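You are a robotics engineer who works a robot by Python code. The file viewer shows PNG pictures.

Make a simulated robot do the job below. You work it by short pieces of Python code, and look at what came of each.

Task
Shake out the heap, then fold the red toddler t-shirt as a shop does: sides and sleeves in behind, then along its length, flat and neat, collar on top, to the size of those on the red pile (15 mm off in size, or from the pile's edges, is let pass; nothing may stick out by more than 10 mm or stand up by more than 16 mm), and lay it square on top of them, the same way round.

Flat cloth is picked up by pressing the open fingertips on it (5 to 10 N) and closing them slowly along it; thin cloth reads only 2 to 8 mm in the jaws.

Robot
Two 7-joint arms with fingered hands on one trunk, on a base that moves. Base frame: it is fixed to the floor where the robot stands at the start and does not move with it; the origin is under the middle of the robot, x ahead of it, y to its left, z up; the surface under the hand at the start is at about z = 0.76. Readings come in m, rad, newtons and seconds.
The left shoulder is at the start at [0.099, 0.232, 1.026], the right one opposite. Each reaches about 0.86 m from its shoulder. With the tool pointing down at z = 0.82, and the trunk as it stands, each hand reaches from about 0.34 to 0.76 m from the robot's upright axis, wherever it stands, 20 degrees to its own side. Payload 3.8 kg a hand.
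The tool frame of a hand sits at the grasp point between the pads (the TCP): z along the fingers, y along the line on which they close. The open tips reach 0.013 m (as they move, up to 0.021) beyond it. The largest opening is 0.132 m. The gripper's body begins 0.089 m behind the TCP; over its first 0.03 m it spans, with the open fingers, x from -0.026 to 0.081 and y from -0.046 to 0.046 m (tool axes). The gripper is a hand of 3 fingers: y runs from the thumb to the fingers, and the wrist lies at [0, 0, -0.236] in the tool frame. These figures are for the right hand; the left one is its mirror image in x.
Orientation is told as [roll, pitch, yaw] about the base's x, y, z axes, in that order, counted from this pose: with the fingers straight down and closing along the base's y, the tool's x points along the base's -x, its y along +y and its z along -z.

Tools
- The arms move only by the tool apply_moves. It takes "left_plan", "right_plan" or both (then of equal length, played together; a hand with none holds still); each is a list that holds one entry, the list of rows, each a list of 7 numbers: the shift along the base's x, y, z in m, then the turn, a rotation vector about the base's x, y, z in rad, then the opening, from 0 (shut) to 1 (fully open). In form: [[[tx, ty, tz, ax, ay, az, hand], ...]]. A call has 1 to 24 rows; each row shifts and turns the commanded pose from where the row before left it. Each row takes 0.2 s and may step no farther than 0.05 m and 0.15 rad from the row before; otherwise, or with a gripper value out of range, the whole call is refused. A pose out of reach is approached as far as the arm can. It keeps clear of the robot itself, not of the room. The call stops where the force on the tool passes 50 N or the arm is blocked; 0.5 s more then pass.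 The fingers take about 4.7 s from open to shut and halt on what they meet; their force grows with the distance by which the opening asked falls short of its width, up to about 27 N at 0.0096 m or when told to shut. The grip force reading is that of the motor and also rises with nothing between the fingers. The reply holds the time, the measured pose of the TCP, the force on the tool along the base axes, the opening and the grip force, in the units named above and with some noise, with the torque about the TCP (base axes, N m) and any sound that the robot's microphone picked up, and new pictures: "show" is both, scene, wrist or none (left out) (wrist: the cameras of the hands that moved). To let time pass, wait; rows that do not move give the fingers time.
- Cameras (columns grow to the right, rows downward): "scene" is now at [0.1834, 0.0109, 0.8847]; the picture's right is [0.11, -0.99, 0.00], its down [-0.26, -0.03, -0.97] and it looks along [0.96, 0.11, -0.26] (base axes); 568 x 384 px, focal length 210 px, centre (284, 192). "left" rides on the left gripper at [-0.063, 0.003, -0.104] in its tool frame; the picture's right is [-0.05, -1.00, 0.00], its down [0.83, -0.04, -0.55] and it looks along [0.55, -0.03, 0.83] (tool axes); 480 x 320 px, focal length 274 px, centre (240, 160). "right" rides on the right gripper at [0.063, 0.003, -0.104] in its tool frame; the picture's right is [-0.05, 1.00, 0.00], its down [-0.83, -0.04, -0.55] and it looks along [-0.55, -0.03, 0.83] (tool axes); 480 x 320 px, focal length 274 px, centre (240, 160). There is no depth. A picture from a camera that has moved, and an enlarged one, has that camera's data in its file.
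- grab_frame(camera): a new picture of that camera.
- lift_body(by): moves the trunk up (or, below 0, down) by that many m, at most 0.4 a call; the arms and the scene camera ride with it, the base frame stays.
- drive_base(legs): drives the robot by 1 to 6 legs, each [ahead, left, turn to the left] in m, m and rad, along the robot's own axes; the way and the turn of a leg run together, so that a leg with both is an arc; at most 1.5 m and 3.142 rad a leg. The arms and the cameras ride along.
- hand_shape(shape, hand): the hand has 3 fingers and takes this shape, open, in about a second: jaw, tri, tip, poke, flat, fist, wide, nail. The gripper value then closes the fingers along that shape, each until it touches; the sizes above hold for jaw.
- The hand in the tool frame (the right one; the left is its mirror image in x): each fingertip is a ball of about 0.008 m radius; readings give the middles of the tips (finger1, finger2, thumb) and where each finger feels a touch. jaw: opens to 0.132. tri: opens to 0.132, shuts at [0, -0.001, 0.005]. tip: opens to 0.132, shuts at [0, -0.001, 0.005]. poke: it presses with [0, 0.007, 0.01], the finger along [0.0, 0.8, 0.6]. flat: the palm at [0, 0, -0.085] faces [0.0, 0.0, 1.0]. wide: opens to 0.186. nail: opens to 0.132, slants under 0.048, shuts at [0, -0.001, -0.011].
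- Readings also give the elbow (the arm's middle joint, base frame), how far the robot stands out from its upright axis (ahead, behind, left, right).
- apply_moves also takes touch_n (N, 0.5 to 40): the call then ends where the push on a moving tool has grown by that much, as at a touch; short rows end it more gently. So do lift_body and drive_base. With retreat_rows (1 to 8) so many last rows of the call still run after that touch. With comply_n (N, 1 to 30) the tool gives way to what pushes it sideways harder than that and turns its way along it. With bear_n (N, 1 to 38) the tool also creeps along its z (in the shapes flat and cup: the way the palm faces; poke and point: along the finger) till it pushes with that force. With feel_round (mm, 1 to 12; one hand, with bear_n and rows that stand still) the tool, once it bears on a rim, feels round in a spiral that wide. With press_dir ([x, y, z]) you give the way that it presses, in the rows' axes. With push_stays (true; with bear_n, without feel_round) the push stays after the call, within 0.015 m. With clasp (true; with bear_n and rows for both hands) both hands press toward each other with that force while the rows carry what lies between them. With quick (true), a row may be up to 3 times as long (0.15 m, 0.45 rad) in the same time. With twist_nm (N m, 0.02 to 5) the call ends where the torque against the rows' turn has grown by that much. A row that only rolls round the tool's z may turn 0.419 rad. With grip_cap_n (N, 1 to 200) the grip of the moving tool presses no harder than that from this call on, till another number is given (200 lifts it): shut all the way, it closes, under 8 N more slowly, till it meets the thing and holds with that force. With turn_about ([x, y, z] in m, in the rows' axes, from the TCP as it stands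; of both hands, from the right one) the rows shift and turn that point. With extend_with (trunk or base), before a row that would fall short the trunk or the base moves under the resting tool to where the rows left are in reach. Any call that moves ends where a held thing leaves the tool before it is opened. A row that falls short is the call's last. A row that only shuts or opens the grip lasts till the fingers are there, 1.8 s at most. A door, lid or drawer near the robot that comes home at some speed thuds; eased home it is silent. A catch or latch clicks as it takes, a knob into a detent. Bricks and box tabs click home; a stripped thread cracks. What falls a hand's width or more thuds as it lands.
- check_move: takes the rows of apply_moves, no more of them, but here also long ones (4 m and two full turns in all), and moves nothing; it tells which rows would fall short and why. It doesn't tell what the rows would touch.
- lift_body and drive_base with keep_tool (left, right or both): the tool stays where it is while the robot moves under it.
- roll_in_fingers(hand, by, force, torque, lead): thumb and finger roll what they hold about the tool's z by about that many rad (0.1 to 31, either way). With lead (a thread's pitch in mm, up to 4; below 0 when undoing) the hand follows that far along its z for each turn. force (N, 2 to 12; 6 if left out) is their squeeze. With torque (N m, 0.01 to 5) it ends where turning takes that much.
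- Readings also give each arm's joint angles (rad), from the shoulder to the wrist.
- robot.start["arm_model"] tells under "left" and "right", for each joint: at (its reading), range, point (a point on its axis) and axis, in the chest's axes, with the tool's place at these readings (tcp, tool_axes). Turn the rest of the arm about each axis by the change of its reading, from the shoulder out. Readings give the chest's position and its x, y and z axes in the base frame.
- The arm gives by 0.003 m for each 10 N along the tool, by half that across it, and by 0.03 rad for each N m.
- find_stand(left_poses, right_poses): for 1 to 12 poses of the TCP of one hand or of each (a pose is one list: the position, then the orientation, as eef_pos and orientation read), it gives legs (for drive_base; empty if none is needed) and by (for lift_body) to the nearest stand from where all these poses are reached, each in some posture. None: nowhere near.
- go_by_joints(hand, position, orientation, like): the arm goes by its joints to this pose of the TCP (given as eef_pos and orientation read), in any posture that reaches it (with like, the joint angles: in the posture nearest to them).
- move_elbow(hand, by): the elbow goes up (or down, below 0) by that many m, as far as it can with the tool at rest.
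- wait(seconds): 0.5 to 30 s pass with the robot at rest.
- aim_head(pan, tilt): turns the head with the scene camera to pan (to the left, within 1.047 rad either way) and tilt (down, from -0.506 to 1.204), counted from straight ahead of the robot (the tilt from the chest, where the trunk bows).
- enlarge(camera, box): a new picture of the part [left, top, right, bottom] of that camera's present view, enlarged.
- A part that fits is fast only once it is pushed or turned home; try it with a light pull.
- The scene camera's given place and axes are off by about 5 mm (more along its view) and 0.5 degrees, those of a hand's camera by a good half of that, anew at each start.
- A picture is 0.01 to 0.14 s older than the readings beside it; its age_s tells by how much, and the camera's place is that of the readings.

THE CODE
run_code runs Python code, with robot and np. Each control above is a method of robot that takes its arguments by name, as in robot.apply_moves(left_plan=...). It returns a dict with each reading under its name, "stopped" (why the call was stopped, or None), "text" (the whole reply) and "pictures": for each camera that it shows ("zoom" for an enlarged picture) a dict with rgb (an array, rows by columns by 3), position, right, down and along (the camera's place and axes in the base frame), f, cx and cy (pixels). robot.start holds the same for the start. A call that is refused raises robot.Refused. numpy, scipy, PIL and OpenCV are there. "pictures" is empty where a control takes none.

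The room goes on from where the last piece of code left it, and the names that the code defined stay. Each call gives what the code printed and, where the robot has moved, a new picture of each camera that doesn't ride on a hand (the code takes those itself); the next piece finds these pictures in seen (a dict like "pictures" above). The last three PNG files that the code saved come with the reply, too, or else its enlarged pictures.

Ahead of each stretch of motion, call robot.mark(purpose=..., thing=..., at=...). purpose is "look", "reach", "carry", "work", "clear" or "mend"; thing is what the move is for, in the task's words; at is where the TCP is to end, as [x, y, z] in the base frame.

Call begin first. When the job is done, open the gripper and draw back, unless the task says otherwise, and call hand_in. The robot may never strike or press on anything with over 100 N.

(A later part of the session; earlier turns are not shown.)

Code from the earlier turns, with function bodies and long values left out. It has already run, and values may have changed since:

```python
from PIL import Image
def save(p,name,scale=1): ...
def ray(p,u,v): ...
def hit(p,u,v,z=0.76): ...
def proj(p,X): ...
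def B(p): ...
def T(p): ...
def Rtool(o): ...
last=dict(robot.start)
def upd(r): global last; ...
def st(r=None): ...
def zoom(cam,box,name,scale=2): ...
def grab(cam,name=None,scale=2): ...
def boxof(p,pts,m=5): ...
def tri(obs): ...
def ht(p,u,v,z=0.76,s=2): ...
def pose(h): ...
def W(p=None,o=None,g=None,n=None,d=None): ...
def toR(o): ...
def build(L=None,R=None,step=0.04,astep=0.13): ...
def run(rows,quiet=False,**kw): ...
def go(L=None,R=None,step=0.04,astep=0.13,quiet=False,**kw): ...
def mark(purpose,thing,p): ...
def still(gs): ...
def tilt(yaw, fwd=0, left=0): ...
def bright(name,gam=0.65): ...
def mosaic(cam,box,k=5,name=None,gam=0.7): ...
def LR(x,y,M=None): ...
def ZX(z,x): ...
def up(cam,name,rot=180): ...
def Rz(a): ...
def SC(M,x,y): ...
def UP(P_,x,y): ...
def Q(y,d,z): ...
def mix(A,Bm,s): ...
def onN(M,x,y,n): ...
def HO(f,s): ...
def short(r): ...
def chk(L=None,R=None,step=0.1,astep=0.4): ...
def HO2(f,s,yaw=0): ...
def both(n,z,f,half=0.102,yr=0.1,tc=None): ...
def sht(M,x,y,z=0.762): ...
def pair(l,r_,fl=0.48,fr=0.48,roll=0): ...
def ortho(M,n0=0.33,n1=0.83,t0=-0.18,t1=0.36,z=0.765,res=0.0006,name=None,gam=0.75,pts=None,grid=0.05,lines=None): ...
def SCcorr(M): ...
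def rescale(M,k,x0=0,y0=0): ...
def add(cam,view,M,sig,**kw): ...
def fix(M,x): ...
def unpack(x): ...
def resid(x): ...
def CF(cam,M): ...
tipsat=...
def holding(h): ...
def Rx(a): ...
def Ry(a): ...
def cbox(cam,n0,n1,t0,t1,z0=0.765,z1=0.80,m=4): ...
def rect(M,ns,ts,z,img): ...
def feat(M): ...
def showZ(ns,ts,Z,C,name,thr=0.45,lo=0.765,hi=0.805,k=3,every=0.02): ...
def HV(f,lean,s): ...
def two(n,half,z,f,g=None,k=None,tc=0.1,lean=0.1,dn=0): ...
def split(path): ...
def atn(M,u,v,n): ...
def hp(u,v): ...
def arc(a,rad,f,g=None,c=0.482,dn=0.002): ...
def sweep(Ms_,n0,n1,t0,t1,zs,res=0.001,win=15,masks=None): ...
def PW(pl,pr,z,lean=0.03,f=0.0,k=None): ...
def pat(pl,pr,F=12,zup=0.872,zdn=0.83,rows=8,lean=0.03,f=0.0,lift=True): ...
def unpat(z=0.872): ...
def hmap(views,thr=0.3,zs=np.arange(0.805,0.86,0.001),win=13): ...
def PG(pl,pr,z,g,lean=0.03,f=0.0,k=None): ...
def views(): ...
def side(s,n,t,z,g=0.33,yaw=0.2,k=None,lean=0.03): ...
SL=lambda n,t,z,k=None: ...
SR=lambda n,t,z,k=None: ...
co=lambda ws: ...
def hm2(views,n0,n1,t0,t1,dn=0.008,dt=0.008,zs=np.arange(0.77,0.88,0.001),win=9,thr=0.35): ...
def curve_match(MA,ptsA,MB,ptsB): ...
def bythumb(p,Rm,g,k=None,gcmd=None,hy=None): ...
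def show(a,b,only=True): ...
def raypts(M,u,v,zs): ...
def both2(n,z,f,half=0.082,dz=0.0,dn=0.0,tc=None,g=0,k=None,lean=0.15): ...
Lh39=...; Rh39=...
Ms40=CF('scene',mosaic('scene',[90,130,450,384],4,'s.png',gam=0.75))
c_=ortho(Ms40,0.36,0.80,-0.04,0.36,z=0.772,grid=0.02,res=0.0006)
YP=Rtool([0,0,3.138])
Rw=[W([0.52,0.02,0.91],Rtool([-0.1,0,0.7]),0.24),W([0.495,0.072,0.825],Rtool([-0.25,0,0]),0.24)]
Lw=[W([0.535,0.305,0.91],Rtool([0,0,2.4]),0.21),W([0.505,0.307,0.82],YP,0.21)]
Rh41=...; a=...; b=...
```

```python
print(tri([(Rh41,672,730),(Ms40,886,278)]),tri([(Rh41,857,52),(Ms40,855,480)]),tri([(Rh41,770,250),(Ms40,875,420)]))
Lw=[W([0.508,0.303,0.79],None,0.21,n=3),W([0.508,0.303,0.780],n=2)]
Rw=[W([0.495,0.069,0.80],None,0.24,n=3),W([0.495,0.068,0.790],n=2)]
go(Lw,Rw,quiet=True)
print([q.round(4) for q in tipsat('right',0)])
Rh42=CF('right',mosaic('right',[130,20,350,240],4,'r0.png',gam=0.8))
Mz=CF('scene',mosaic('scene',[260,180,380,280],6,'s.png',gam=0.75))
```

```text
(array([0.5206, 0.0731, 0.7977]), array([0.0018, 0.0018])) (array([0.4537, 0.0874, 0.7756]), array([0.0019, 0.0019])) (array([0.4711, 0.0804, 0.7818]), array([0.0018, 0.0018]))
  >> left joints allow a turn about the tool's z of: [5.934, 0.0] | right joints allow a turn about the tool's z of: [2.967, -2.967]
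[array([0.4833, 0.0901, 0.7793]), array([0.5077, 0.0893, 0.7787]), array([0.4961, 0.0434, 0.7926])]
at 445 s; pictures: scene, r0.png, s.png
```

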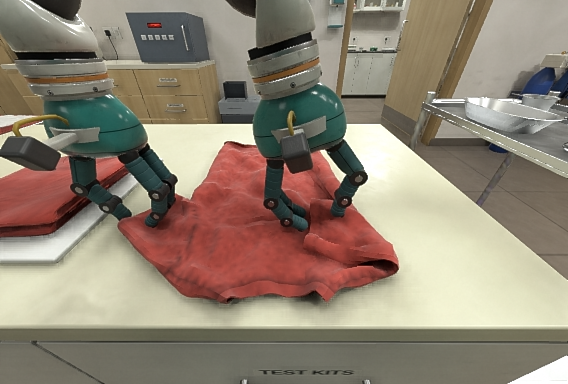

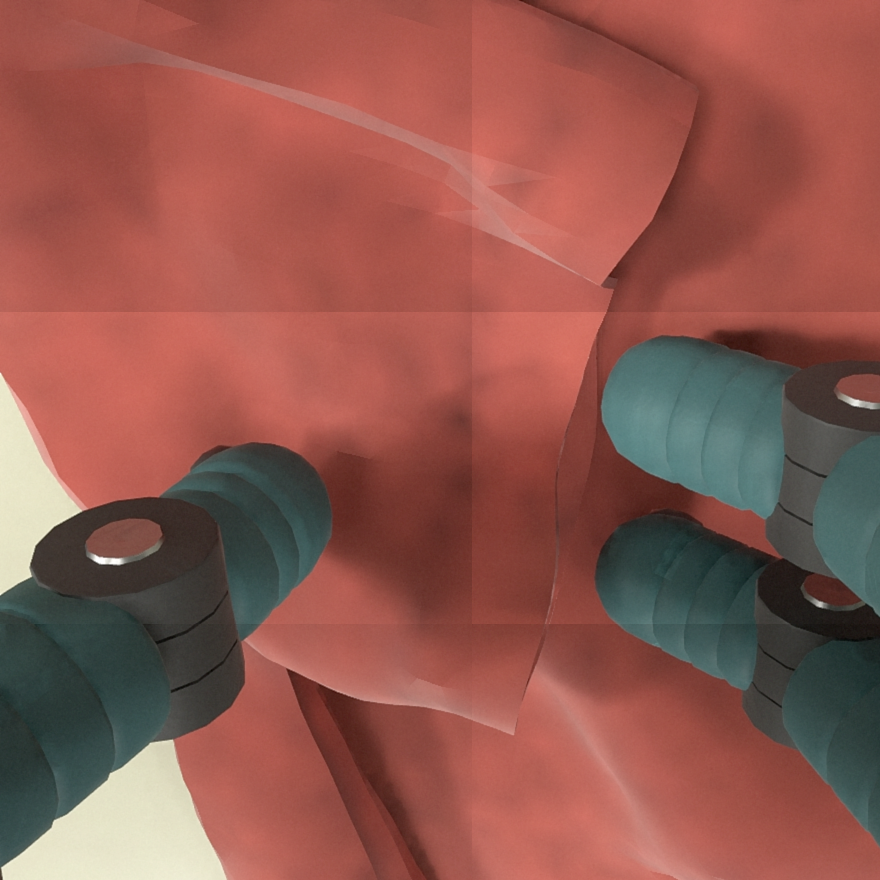

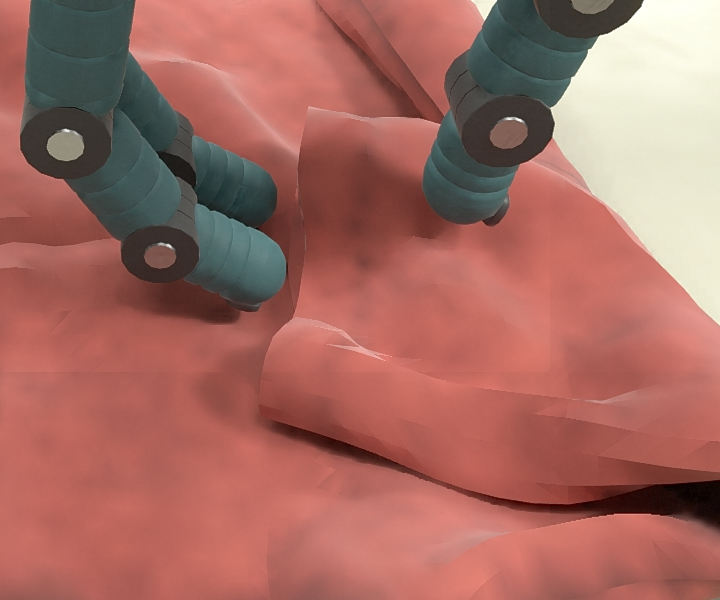

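```python
Rg=Rtool([-0.14,0,0])
Rw=[W([0.495,0.068,0.7875],Rg,0.24,n=2)]+[W([0.495,0.068+0.007*k/6,0.7875+0.001*k/6],None,max(0,0.24*(1-k/6))) for k in range(1,7)]+[W(None,None,0,n=4)]
mark('work','red toddler t-shirt: pinch the right cuff',Rw[-2]['p'])
go(None,Rw,quiet=True);print(holding('right'),last['right_gripper_force'])
if holding('right')[0]<-0.003:
    mark('work','red toddler t-shirt: draw the right side and sleeve in',[0.495,0.14,0.795])
    go(None,[W([0.495,0.082,0.80],None,0,n=2),W([0.495,0.105,0.806],Rtool([-0.18,0,0]),0,n=3)],quiet=True)
print(holding('right'))
Rh43=CF('right',mosaic('right',[60,0,400,260],3,'r.png',gam=0.8))
Mz=CF('scene',mosaic('scene',[200,130,420,320],5,'s.png',gam=0.75))
```

```text
>> right joints allow a turn about the tool's z of: [2.967, -2.967]
(0.0001, 9.999999999999998e-05) 26.8
(0.0001, 9.999999999999998e-05)
at 448 s; pictures: scene, r.png, s.png
```

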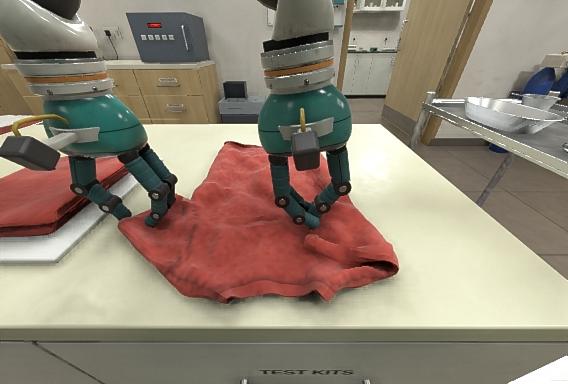

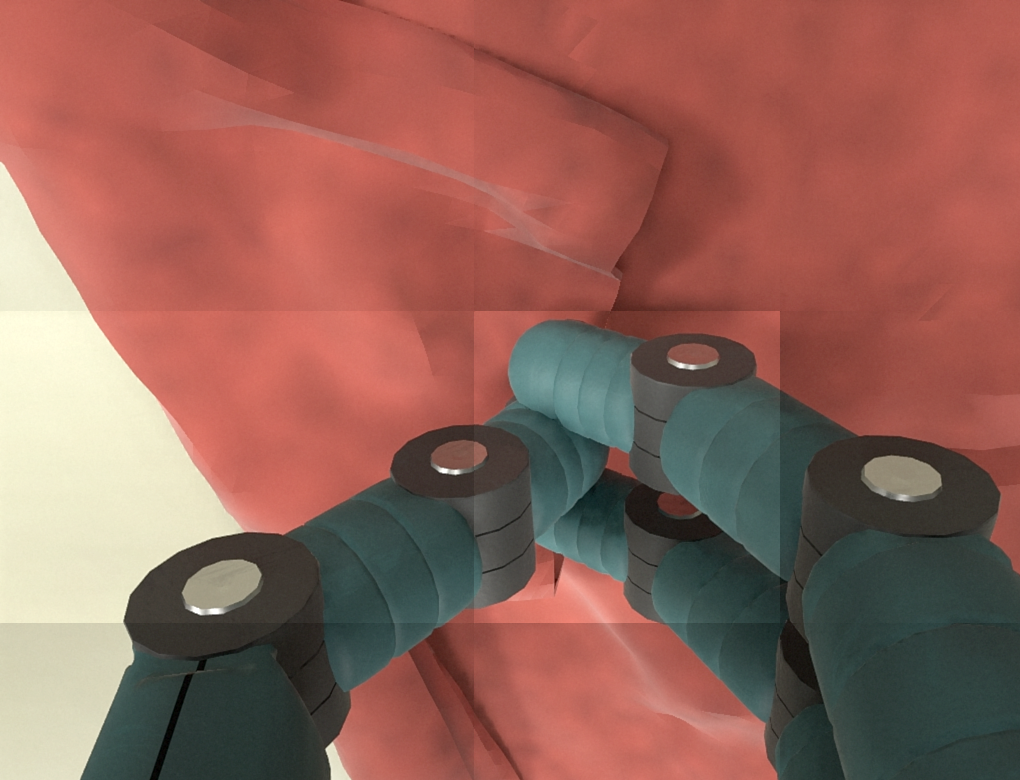

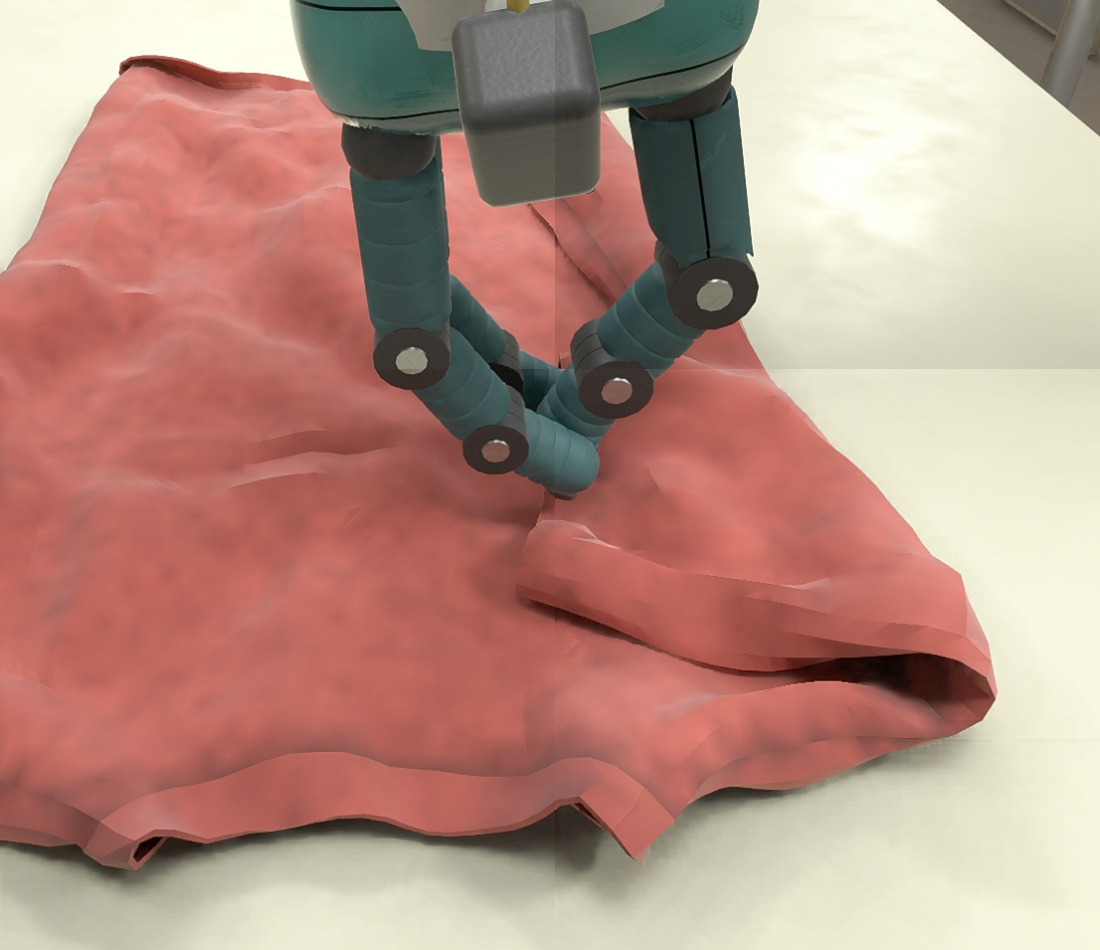

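```python
Rg=Rtool([-0.2,0,0])
Rw=[W([0.499,0.074,0.797],Rg,0.24,n=3),W([0.503,0.072,0.797],Rg,0.24,n=4),W([0.503,0.071,0.786],Rg,0.24,n=3)]
mark('mend','red toddler t-shirt: pinch the right cuff',Rw[-1]['p'])
go(None,Rw,quiet=True);print([q.round(4) for q in tipsat('right',0)],T(last['right_contact_force']).round(1))
Rw=[W([0.503,0.068,0.7855],Rg,0.19,n=2),W([0.503,0.063,0.785],Rg,0.15,n=2)]
go(None,Rw,quiet=True);print([q.round(4) for q in tipsat('right',0)],T(last['right_contact_force']).round(1))
Rh43=CF('right',mosaic('right',[130,20,350,240],4,'r.png',gam=0.8))
Mz=CF('scene',mosaic('scene',[260,180,380,280],6,'s.png',gam=0.75))
```

```text
>> right joints allow a turn about the tool's z of: [2.967, -2.967]
[array([0.4916, 0.094 , 0.7763]), array([0.5155, 0.0942, 0.7756]), array([0.5029, 0.046 , 0.786 ])] [ 0.3  0.5 -0.3]
  >> right joints allow a turn about the tool's z of: [2.967, -2.967]
[array([0.4921, 0.0714, 0.7788]), array([0.515 , 0.0714, 0.7803]), array([0.5039, 0.0532, 0.7848])] [ 0.5  0.5 -0.1]
at 452 s; pictures: scene, r.png, s.png
```

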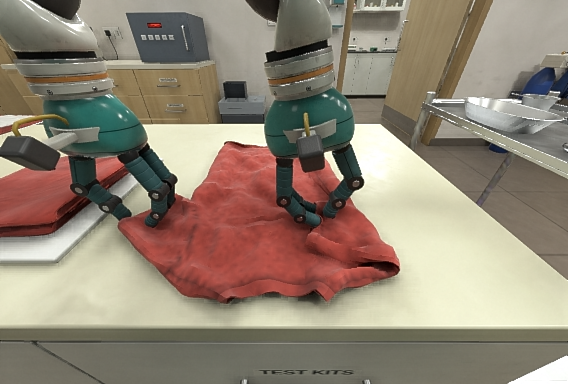

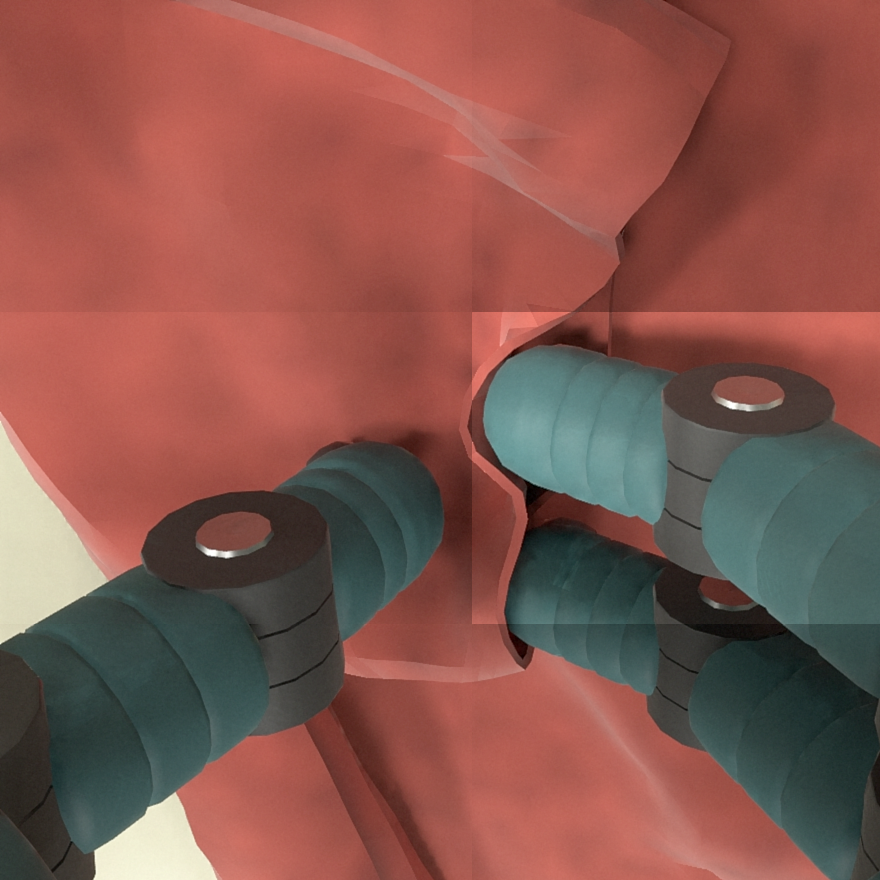

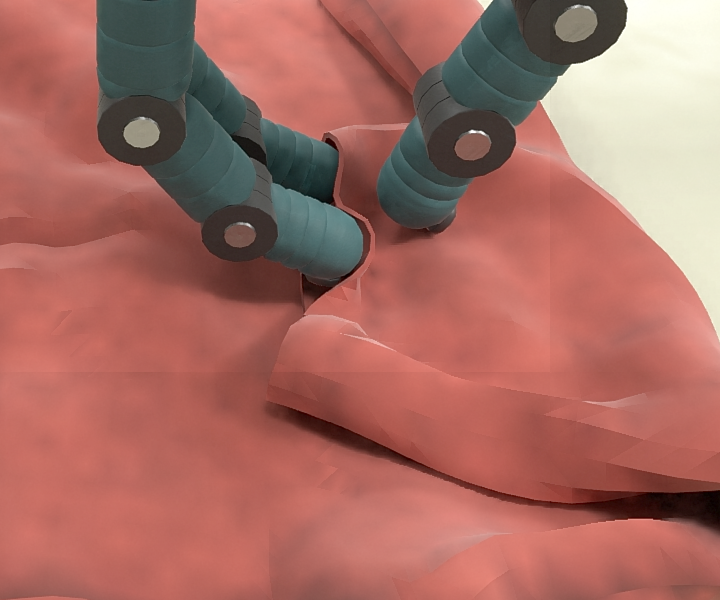

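```python
Rw=[W([0.503,0.061,0.785],Rg,0.06,n=2),W([0.503,0.060,0.786],Rg,0,n=2),W(None,None,0,n=3)]
go(None,Rw,quiet=True);print(holding('right'),last['right_gripper_force'])
FL=[((0.38,0.0355),(0.76,0.0355)),((0.38,0.1905),(0.76,0.1905))]
if holding('right')[0]<-0.002:
    mark('work','red toddler t-shirt: draw the right side and sleeve in',[0.519,0.125,0.795])
    go(None,[W([0.505,0.068,0.797],None,0,n=2),W([0.511,0.093,0.803],Rtool([-0.2,0,-0.1]),0,n=3),W([0.517,0.118,0.797],Rtool([-0.24,0,-0.2]),0,n=3)],quiet=True)
print(holding('right'))
Rh43=CF('right',mosaic('right',[0,0,400,320],3,'r.png',gam=0.8))
Mz=CF('scene',mosaic('scene',[200,130,420,320],5,'s.png',gam=0.75))
ortho(Mz,0.36,0.80,-0.04,0.26,z=0.774,grid=0.02,res=0.0005,lines=FL,name='o1.png');None
```

```text
>> right joints allow a turn about the tool's z of: [2.967, -2.967]
(-0.004, 0.00855) 26.9
  >> right joints allow a turn about the tool's z of: [2.793, -3.142]
(-0.004, 0.00855)
at 456 s; pictures: scene, r.png, s.png, o1.png
```

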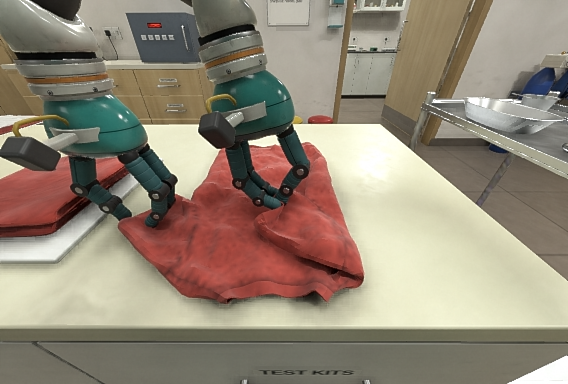

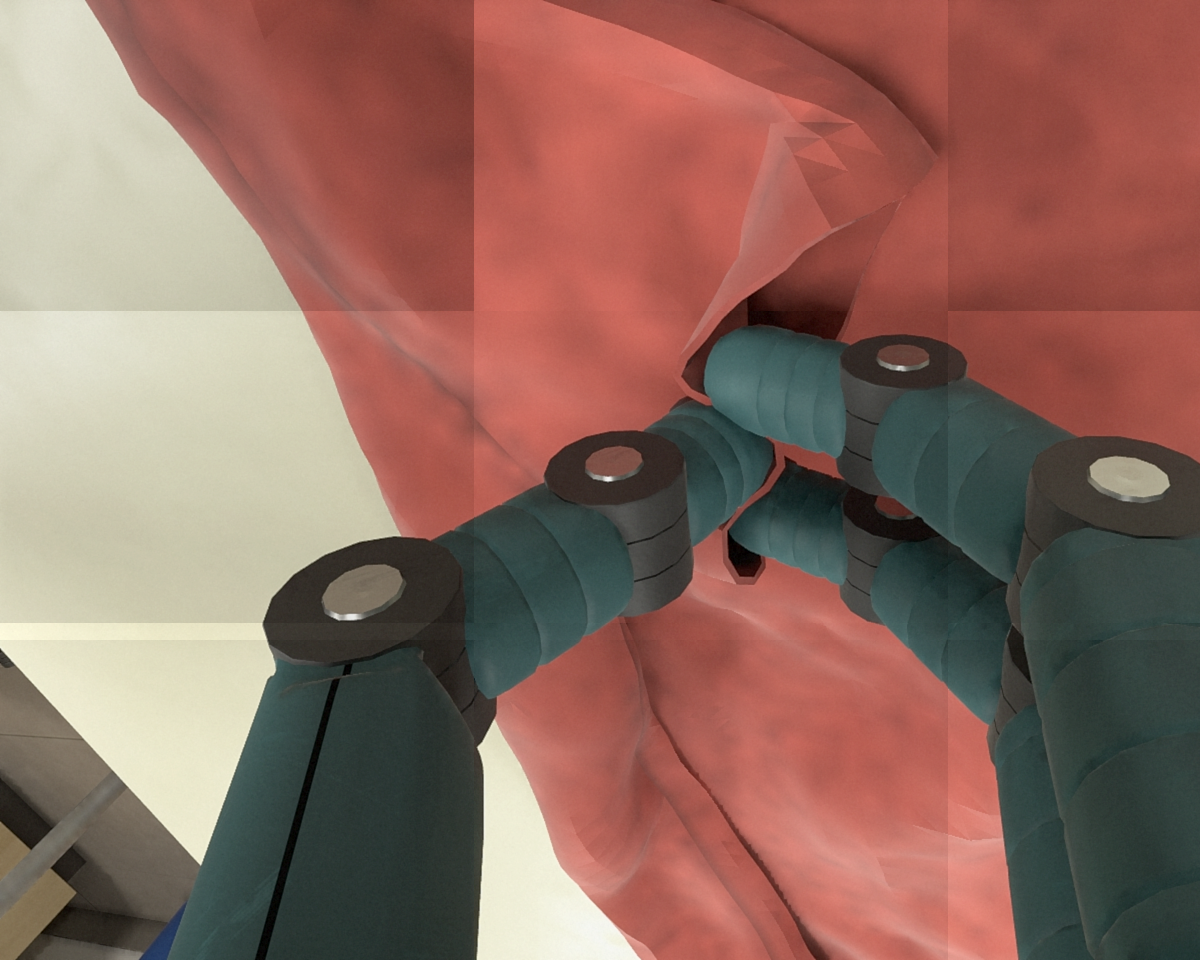

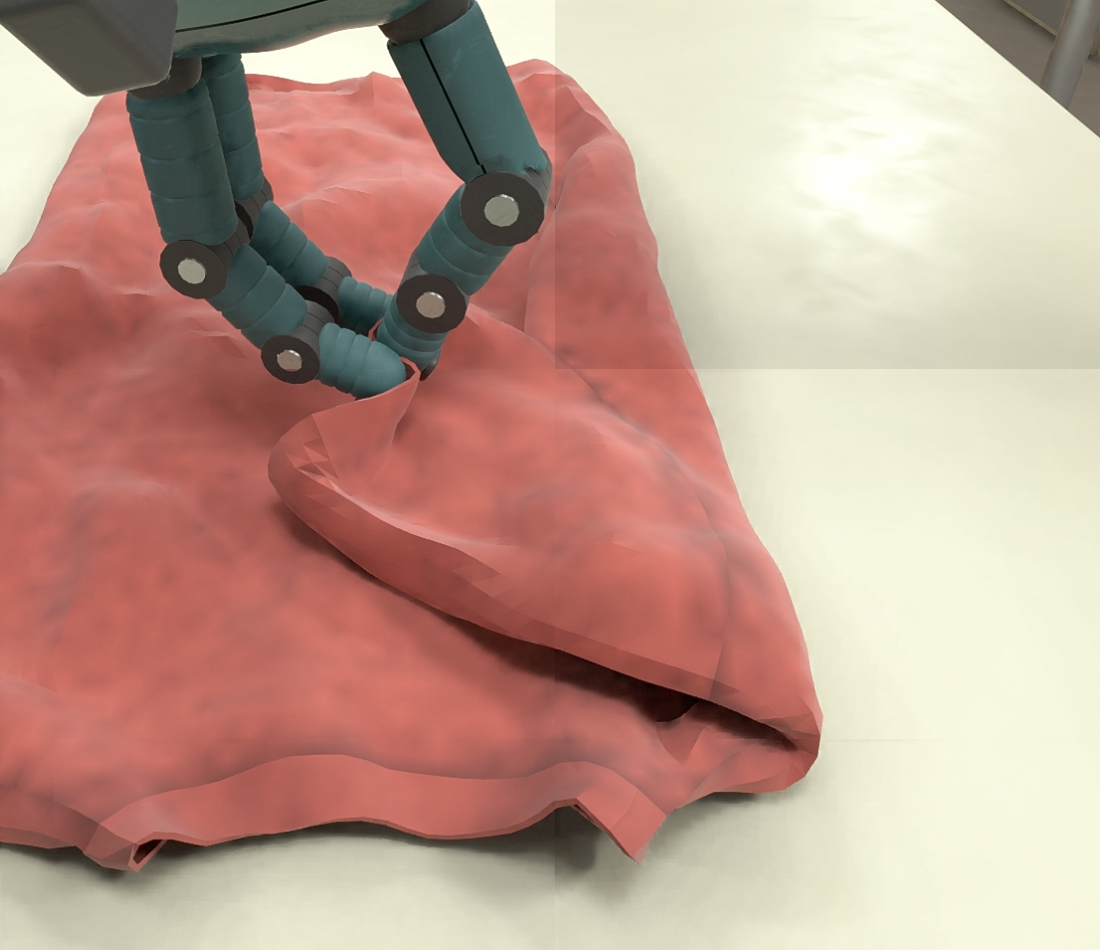

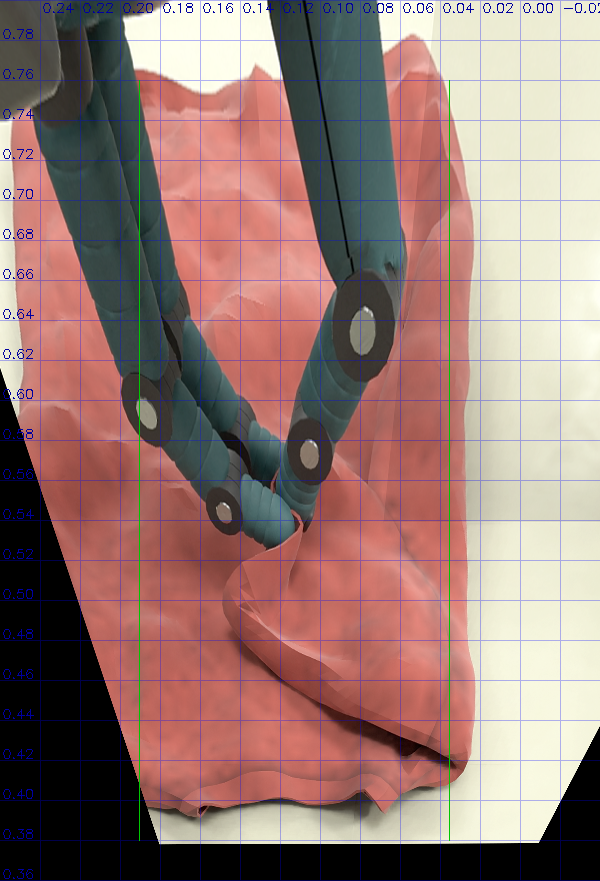

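```python
go(None,[W([0.511,0.130,0.796],Rtool([-0.24,0,-0.12]),0,n=2),W([0.507,0.141,0.790],Rtool([-0.24,0,-0.05]),0,n=2)],quiet=True)
print(holding('right'))
Rh43=CF('right',mosaic('right',[0,0,400,320],3,'r.png',gam=0.8))
Mz=CF('scene',mosaic('scene',[200,130,420,320],5,'s.png',gam=0.75))
a=ortho(Mz,0.36,0.80,-0.04,0.26,z=0.776,grid=0.02,res=0.0005,lines=FL);b=ortho(Rh43,0.36,0.80,-0.04,0.26,z=0.776,grid=0.02,res=0.0005,lines=FL)
Image.fromarray(np.hstack([a,b])).save('o1.png')
```

```text
>> right joints allow a turn about the tool's z of: [2.967, -2.967]
(-0.004, 0.00745)
at 457 s; pictures: scene, r.png, s.png, o1.png
```

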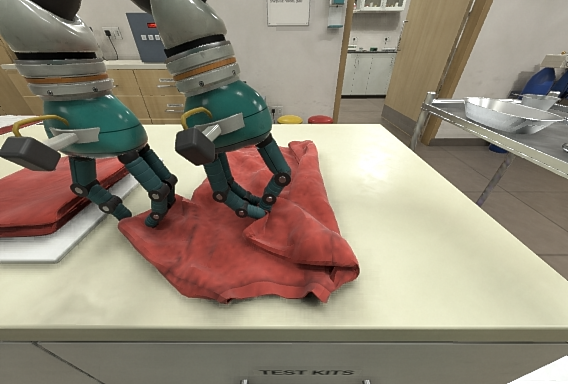

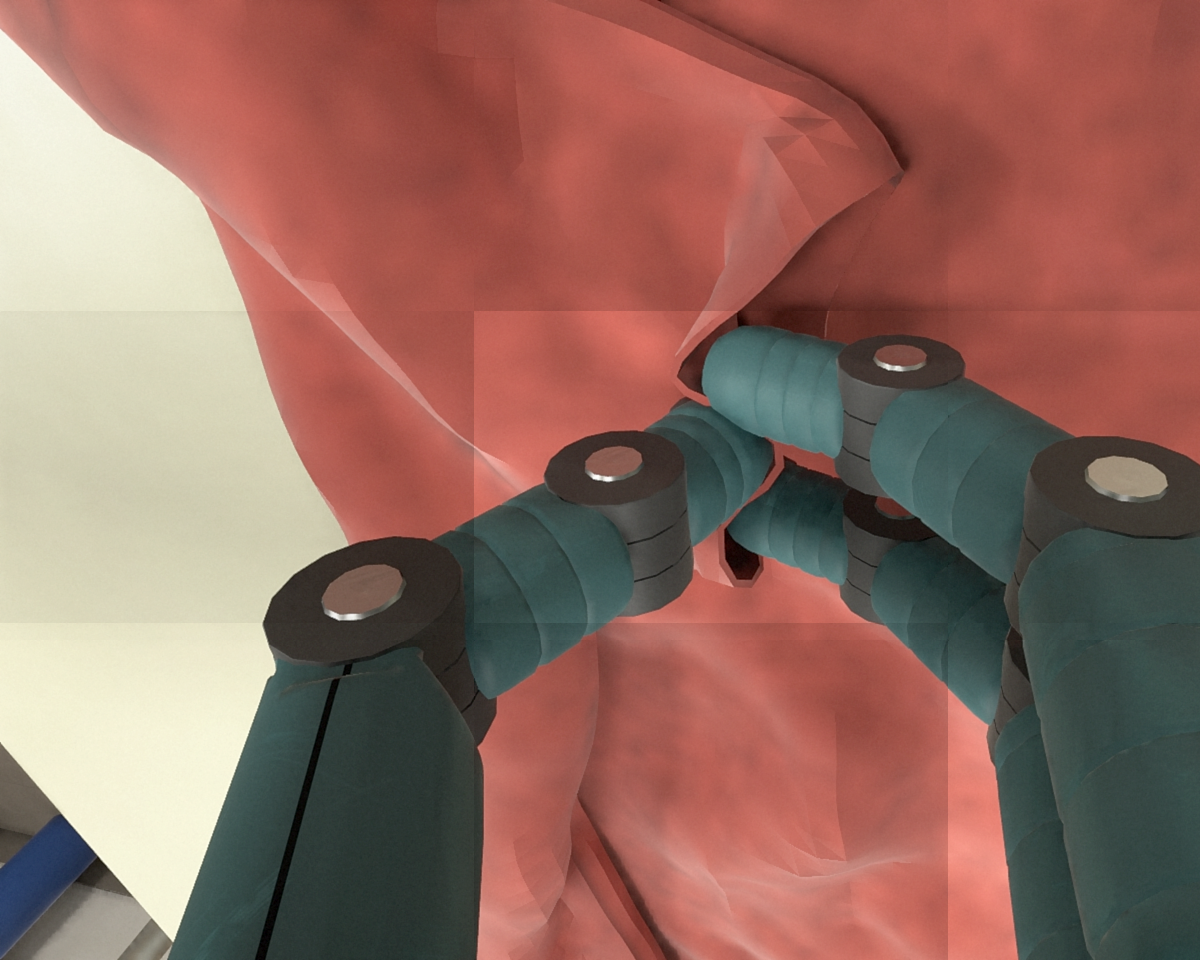

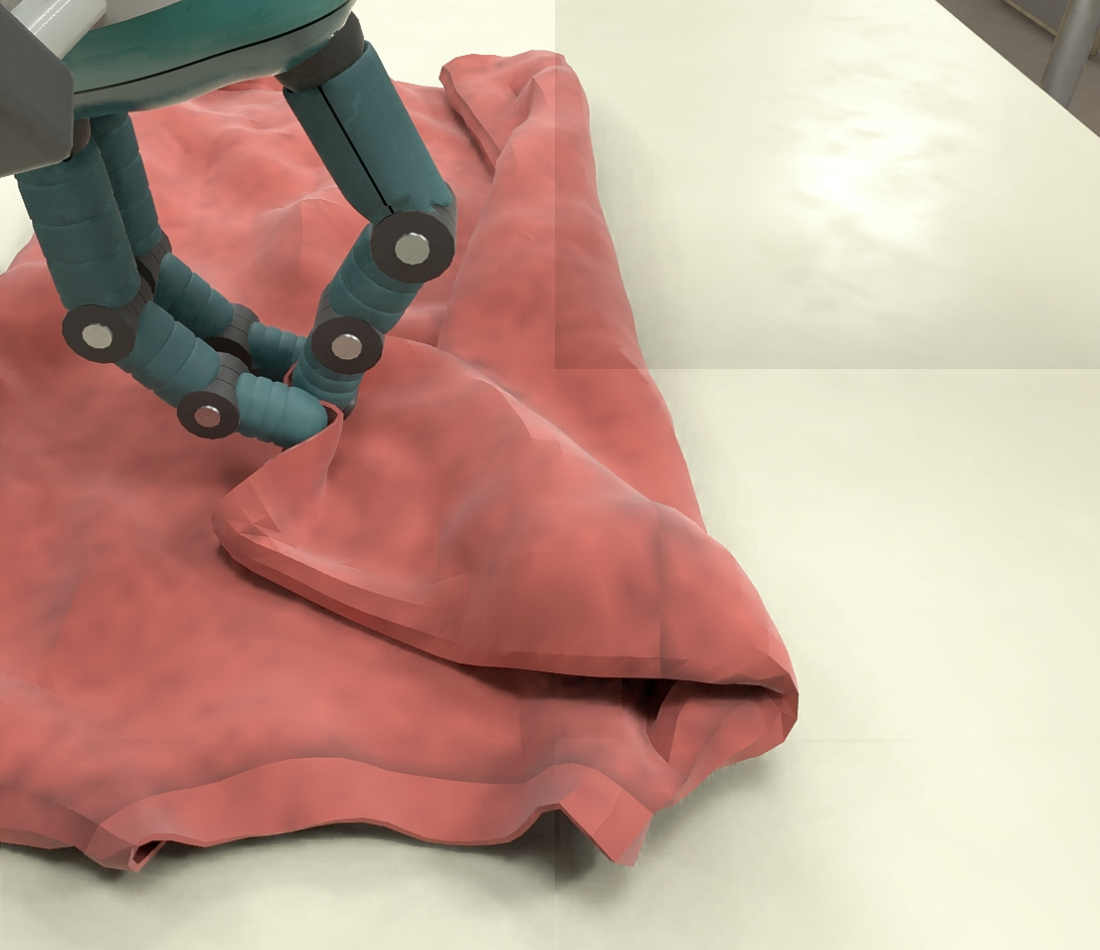

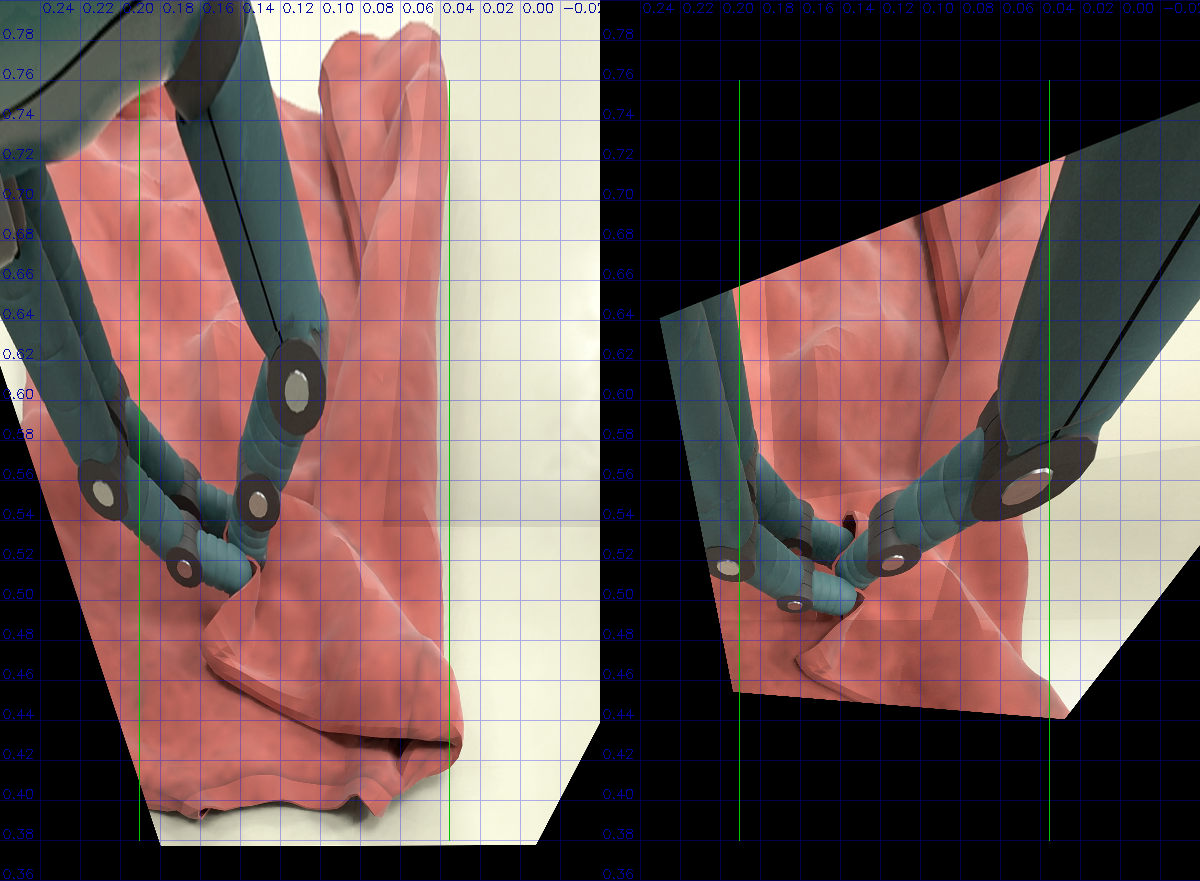

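```python
Rw=[W([0.512,0.139,0.788],Rtool([-0.22,0,-0.1]),0,n=2),W([0.512,0.152,0.789],Rtool([-0.18,0,-0.1]),0.2,n=4),W([0.513,0.163,0.795],Rtool([-0.08,0,-0.1]),0.2,n=2),W([0.515,0.155,0.84],Rtool([0,0,0]),0.3,n=2),W([0.55,0.06,0.90],Rtool([0,0,0.7]),0.6),W([0.59,-0.03,0.95],ZX([0.05,0,-1],[0,-1,0]),0.9)]
if chk(None,co(Rw),step=0.05):
    mark('clear','red toddler t-shirt: let the right sleeve go',[0.59,-0.03,0.95])
    go(None,Rw,step=0.03)
    Rh44=CF('right',mosaic('right',[40,0,460,240],3,'r.png',gam=0.8))
    Ms44=CF('scene',mosaic('scene',[200,130,420,320],5,'s.png',gam=0.75))
    a=ortho(Ms44,0.36,0.80,-0.04,0.26,z=0.776,grid=0.02,res=0.0005,lines=FL);b=ortho(Rh44,0.36,0.80,-0.04,0.26,z=0.776,grid=0.02,res=0.0005,lines=FL)
    Image.fromarray(np.hstack([a,b])).save('o1.png')
```

```text
['every row is in reach']
  >> right joints allow a turn about the tool's z of: [4.887, -1.047]
left T [0.5082 0.3033 0.7801] rpyT [ 0.    -0.007  3.138] F [-0.1  0.3  0.5] w 0.0283 gf 0.1 q [ 2.14  1.13 -2.15  2.12 -1.61  0.86  2.91]
right T [ 0.59   -0.0301  0.9502] rpyT [-0.046  0.     1.576] F [ 0.5  0.7 -0.2] w 0.1191 gf 0.0 q [ 1.89  1.06 -1.23  1.85  1.68 -1.6  -1.93]
stopped None t 462.4
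at 462 s; pictures: scene, r.png, s.png, o1.png
```

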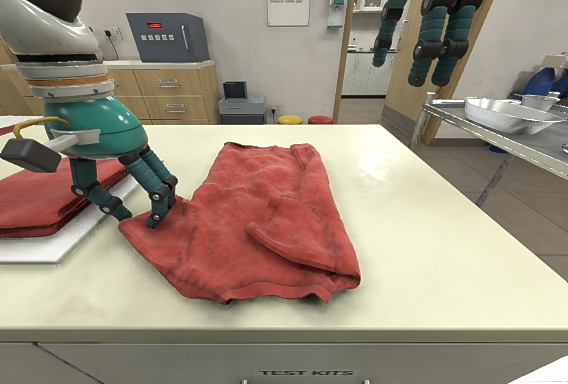

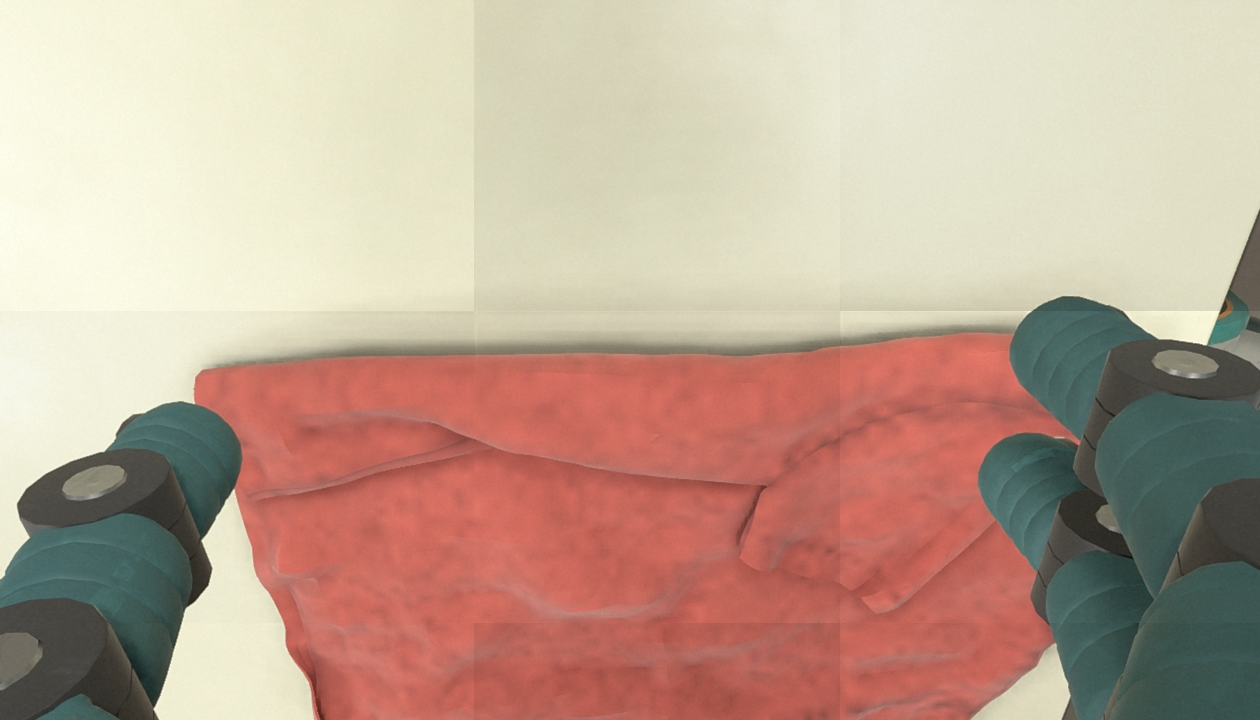

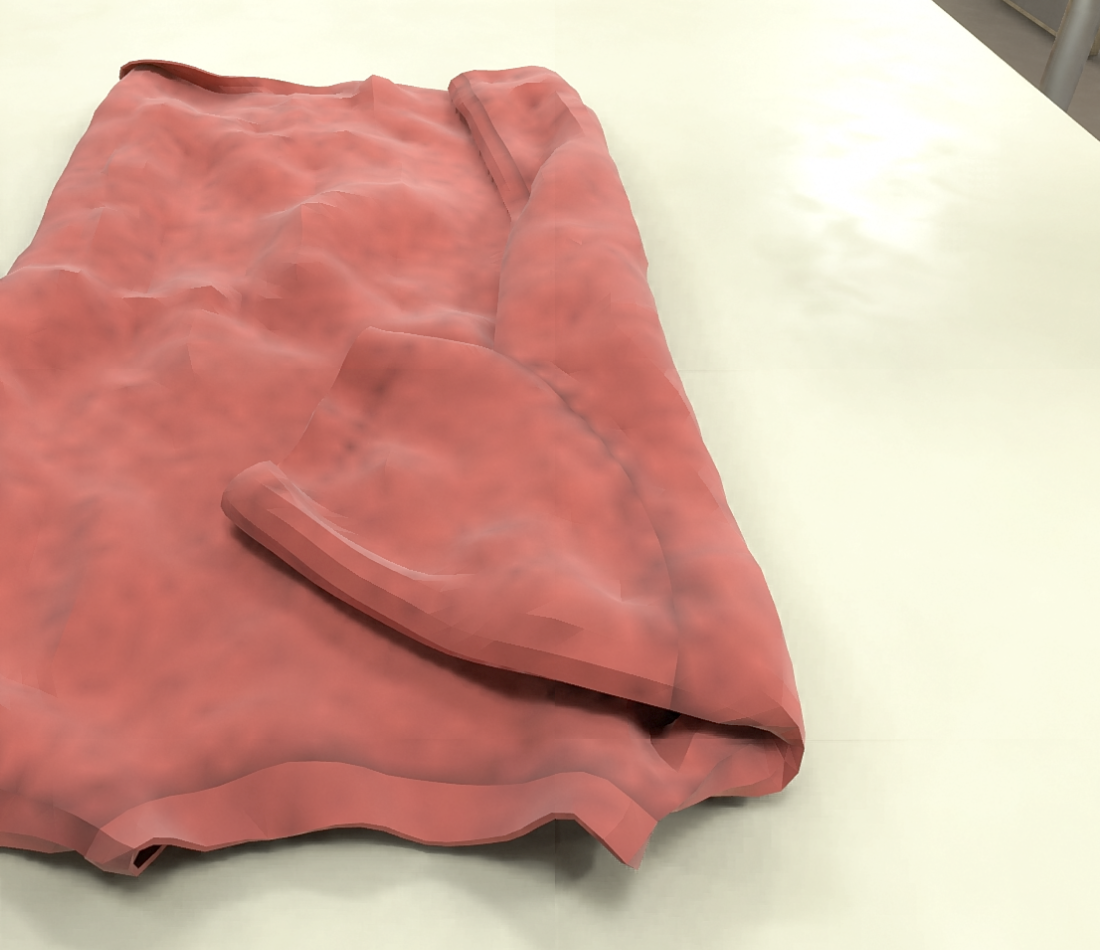

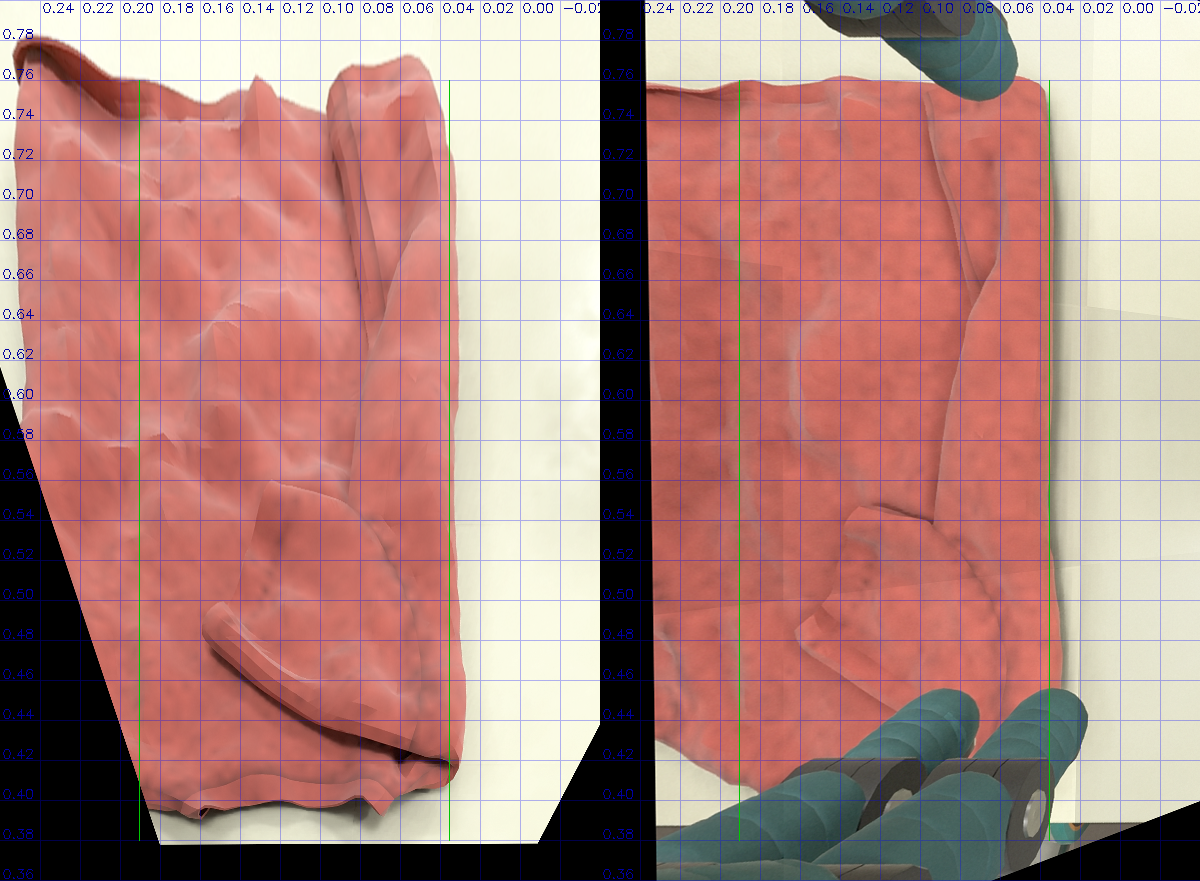

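```python
def hmap2(views,n0=0.40,n1=0.77,t0=0.02,t1=0.26,zs=np.arange(0.765,0.81,0.001),win=13,thr=0.3,dn=0.02,dt=0.0125,base=0.7645):
    H_,C_=sweep(views,n0,n1,t0,t1,zs,win=win)
    tt=np.arange(t1-0.01,t0+0.004,-dt)
    print('      ',' '.join('%4d'%round(t*1000) for t in tt))
    for n in np.arange(n1-0.015,n0,-dn):
        i=int((n1-n)/0.001)
        print('%.3f '%n,' '.join(('%4d'%round((H_[i,int((t1-t)/0.001)]-base)*1000) if C_[i,int((t1-t)/0.001)]>thr else '   .') for t in tt))
    return H_,C_
H_,C_=hmap2([Ms44,Rh44])
```

```text
250  238  225  212  200  187  175  162  150  137  125  112  100   87   75   62   50   37   25
0.755     .    .    .   10    9    9    9    8    8    .    .    .    .    .    .    .    .    .    .
0.735     .    .   14    8    8    9    .    .    .   18   18   12   14   21   18   19   21    .    .
0.715     .    .    .   21    .   14   14   14   13   12   11   10   13   12   21   20   23    .    .
0.695     .    .   16    .   17   17   14   15   14   15   11    7   11   11    .   14   26    .    .
0.675     .    .   15   15   14   16   17   15   12   13   12    .    7   10   39   17   19   19    .
0.655     .    .    .    .    9    9   11   13   13   14   14    .    8    9   32   31   28   28    .
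0.635     .    3    .    .    7    7    7    .    .    .   19   20   16   14   26   37   38   27    .
0.615     .    .    .    1    7    6    .    .   40   41   12    8    7   19   28   28   27   27    .
0.595     .    .    .   11    9    .   45   46   19   19   35    8    7   27   27   29   28   27    .
0.575     .    2    .   11   11   12   11   10    8   11   10    9   46   26   27   29    .    .    .
0.555     .    6    8    8    8    1   13    9    7    .   12   20   20   22   24   29   30    .    .
0.535     .    .   12    6    7    8    .    .    .    .   23   21   20   20   20    .   29   19    .
0.515     .    .   14   16    5    6   34    7    .    .   15   14   13   36   19   19    .   21    .
0.495     .    .    .   21    8    8    .    3   20    .   39   13   13    .   19   18   18   19    .
0.475     .    .    .    .   20   11   17   17   16    .   17   37   46   18   18   18   18   18    .
0.455     .    .    .    .   14   14    8    .    .   13   13   28   17    .   13   18   40    .    .
0.435     .    .    .    .    .   16    3    4    5    7   12    .    .    .    .    .    .    .    .
0.415     .    .    .    .    .    9   10    7    .    .    .    .    .    .    .    .    .    .    .
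at 462 s; pictures: none, as the robot has not moved
```

```python
Rg=Rtool([-0.15,0,0.1])
Rw=[W([0.65,0.035,0.89],Rtool([-0.05,0,0.7]),0.22,n=8),W([0.68,0.083,0.825],Rg,0.22,n=8),W([0.68,0.083,0.80],Rg,0.22,n=2)]
if chk(None,co(Rw+[W([0.68,0.08,0.783]),W([0.685,0.10,0.80])]),step=0.05):
    mark('reach','red toddler t-shirt: right side seam',[0.68,0.083,0.785])
    go(None,Rw,step=0.03)
    print([q.round(4) for q in tipsat('right',0)])
    Rh45=CF('right',mosaic('right',[100,0,380,260],4,'r.png',gam=0.8))
    ortho(Rh45,0.62,0.76,0.02,0.16,0.779,0.0002,pts=tipsat('right',0),grid=0.02,name='o1.png')
```

```text
['every row is in reach']
  >> right joints allow a turn about the tool's z of: [3.665, -2.269]
left T [0.5082 0.3034 0.7803] rpyT [ 0.    -0.005  3.138] F [-0.   0.2  0.4] w 0.0283 gf 0.2 q [ 2.14  1.13 -2.15  2.12 -1.61  0.86  2.91]
right T [0.68   0.0835 0.8003] rpyT [-0.15   0.005  0.096] F [ 0.3  0.5 -0.3] w 0.0288 gf 0.0 q [ 1.84  0.42 -1.44  1.04  1.49 -1.51 -0.65]
stopped None t 466.4
[array([0.6652, 0.1037, 0.7924]), array([0.69  , 0.1063, 0.7919]), array([0.6822, 0.0597, 0.7994])]
at 466 s; pictures: scene, r.png, o1.png
```

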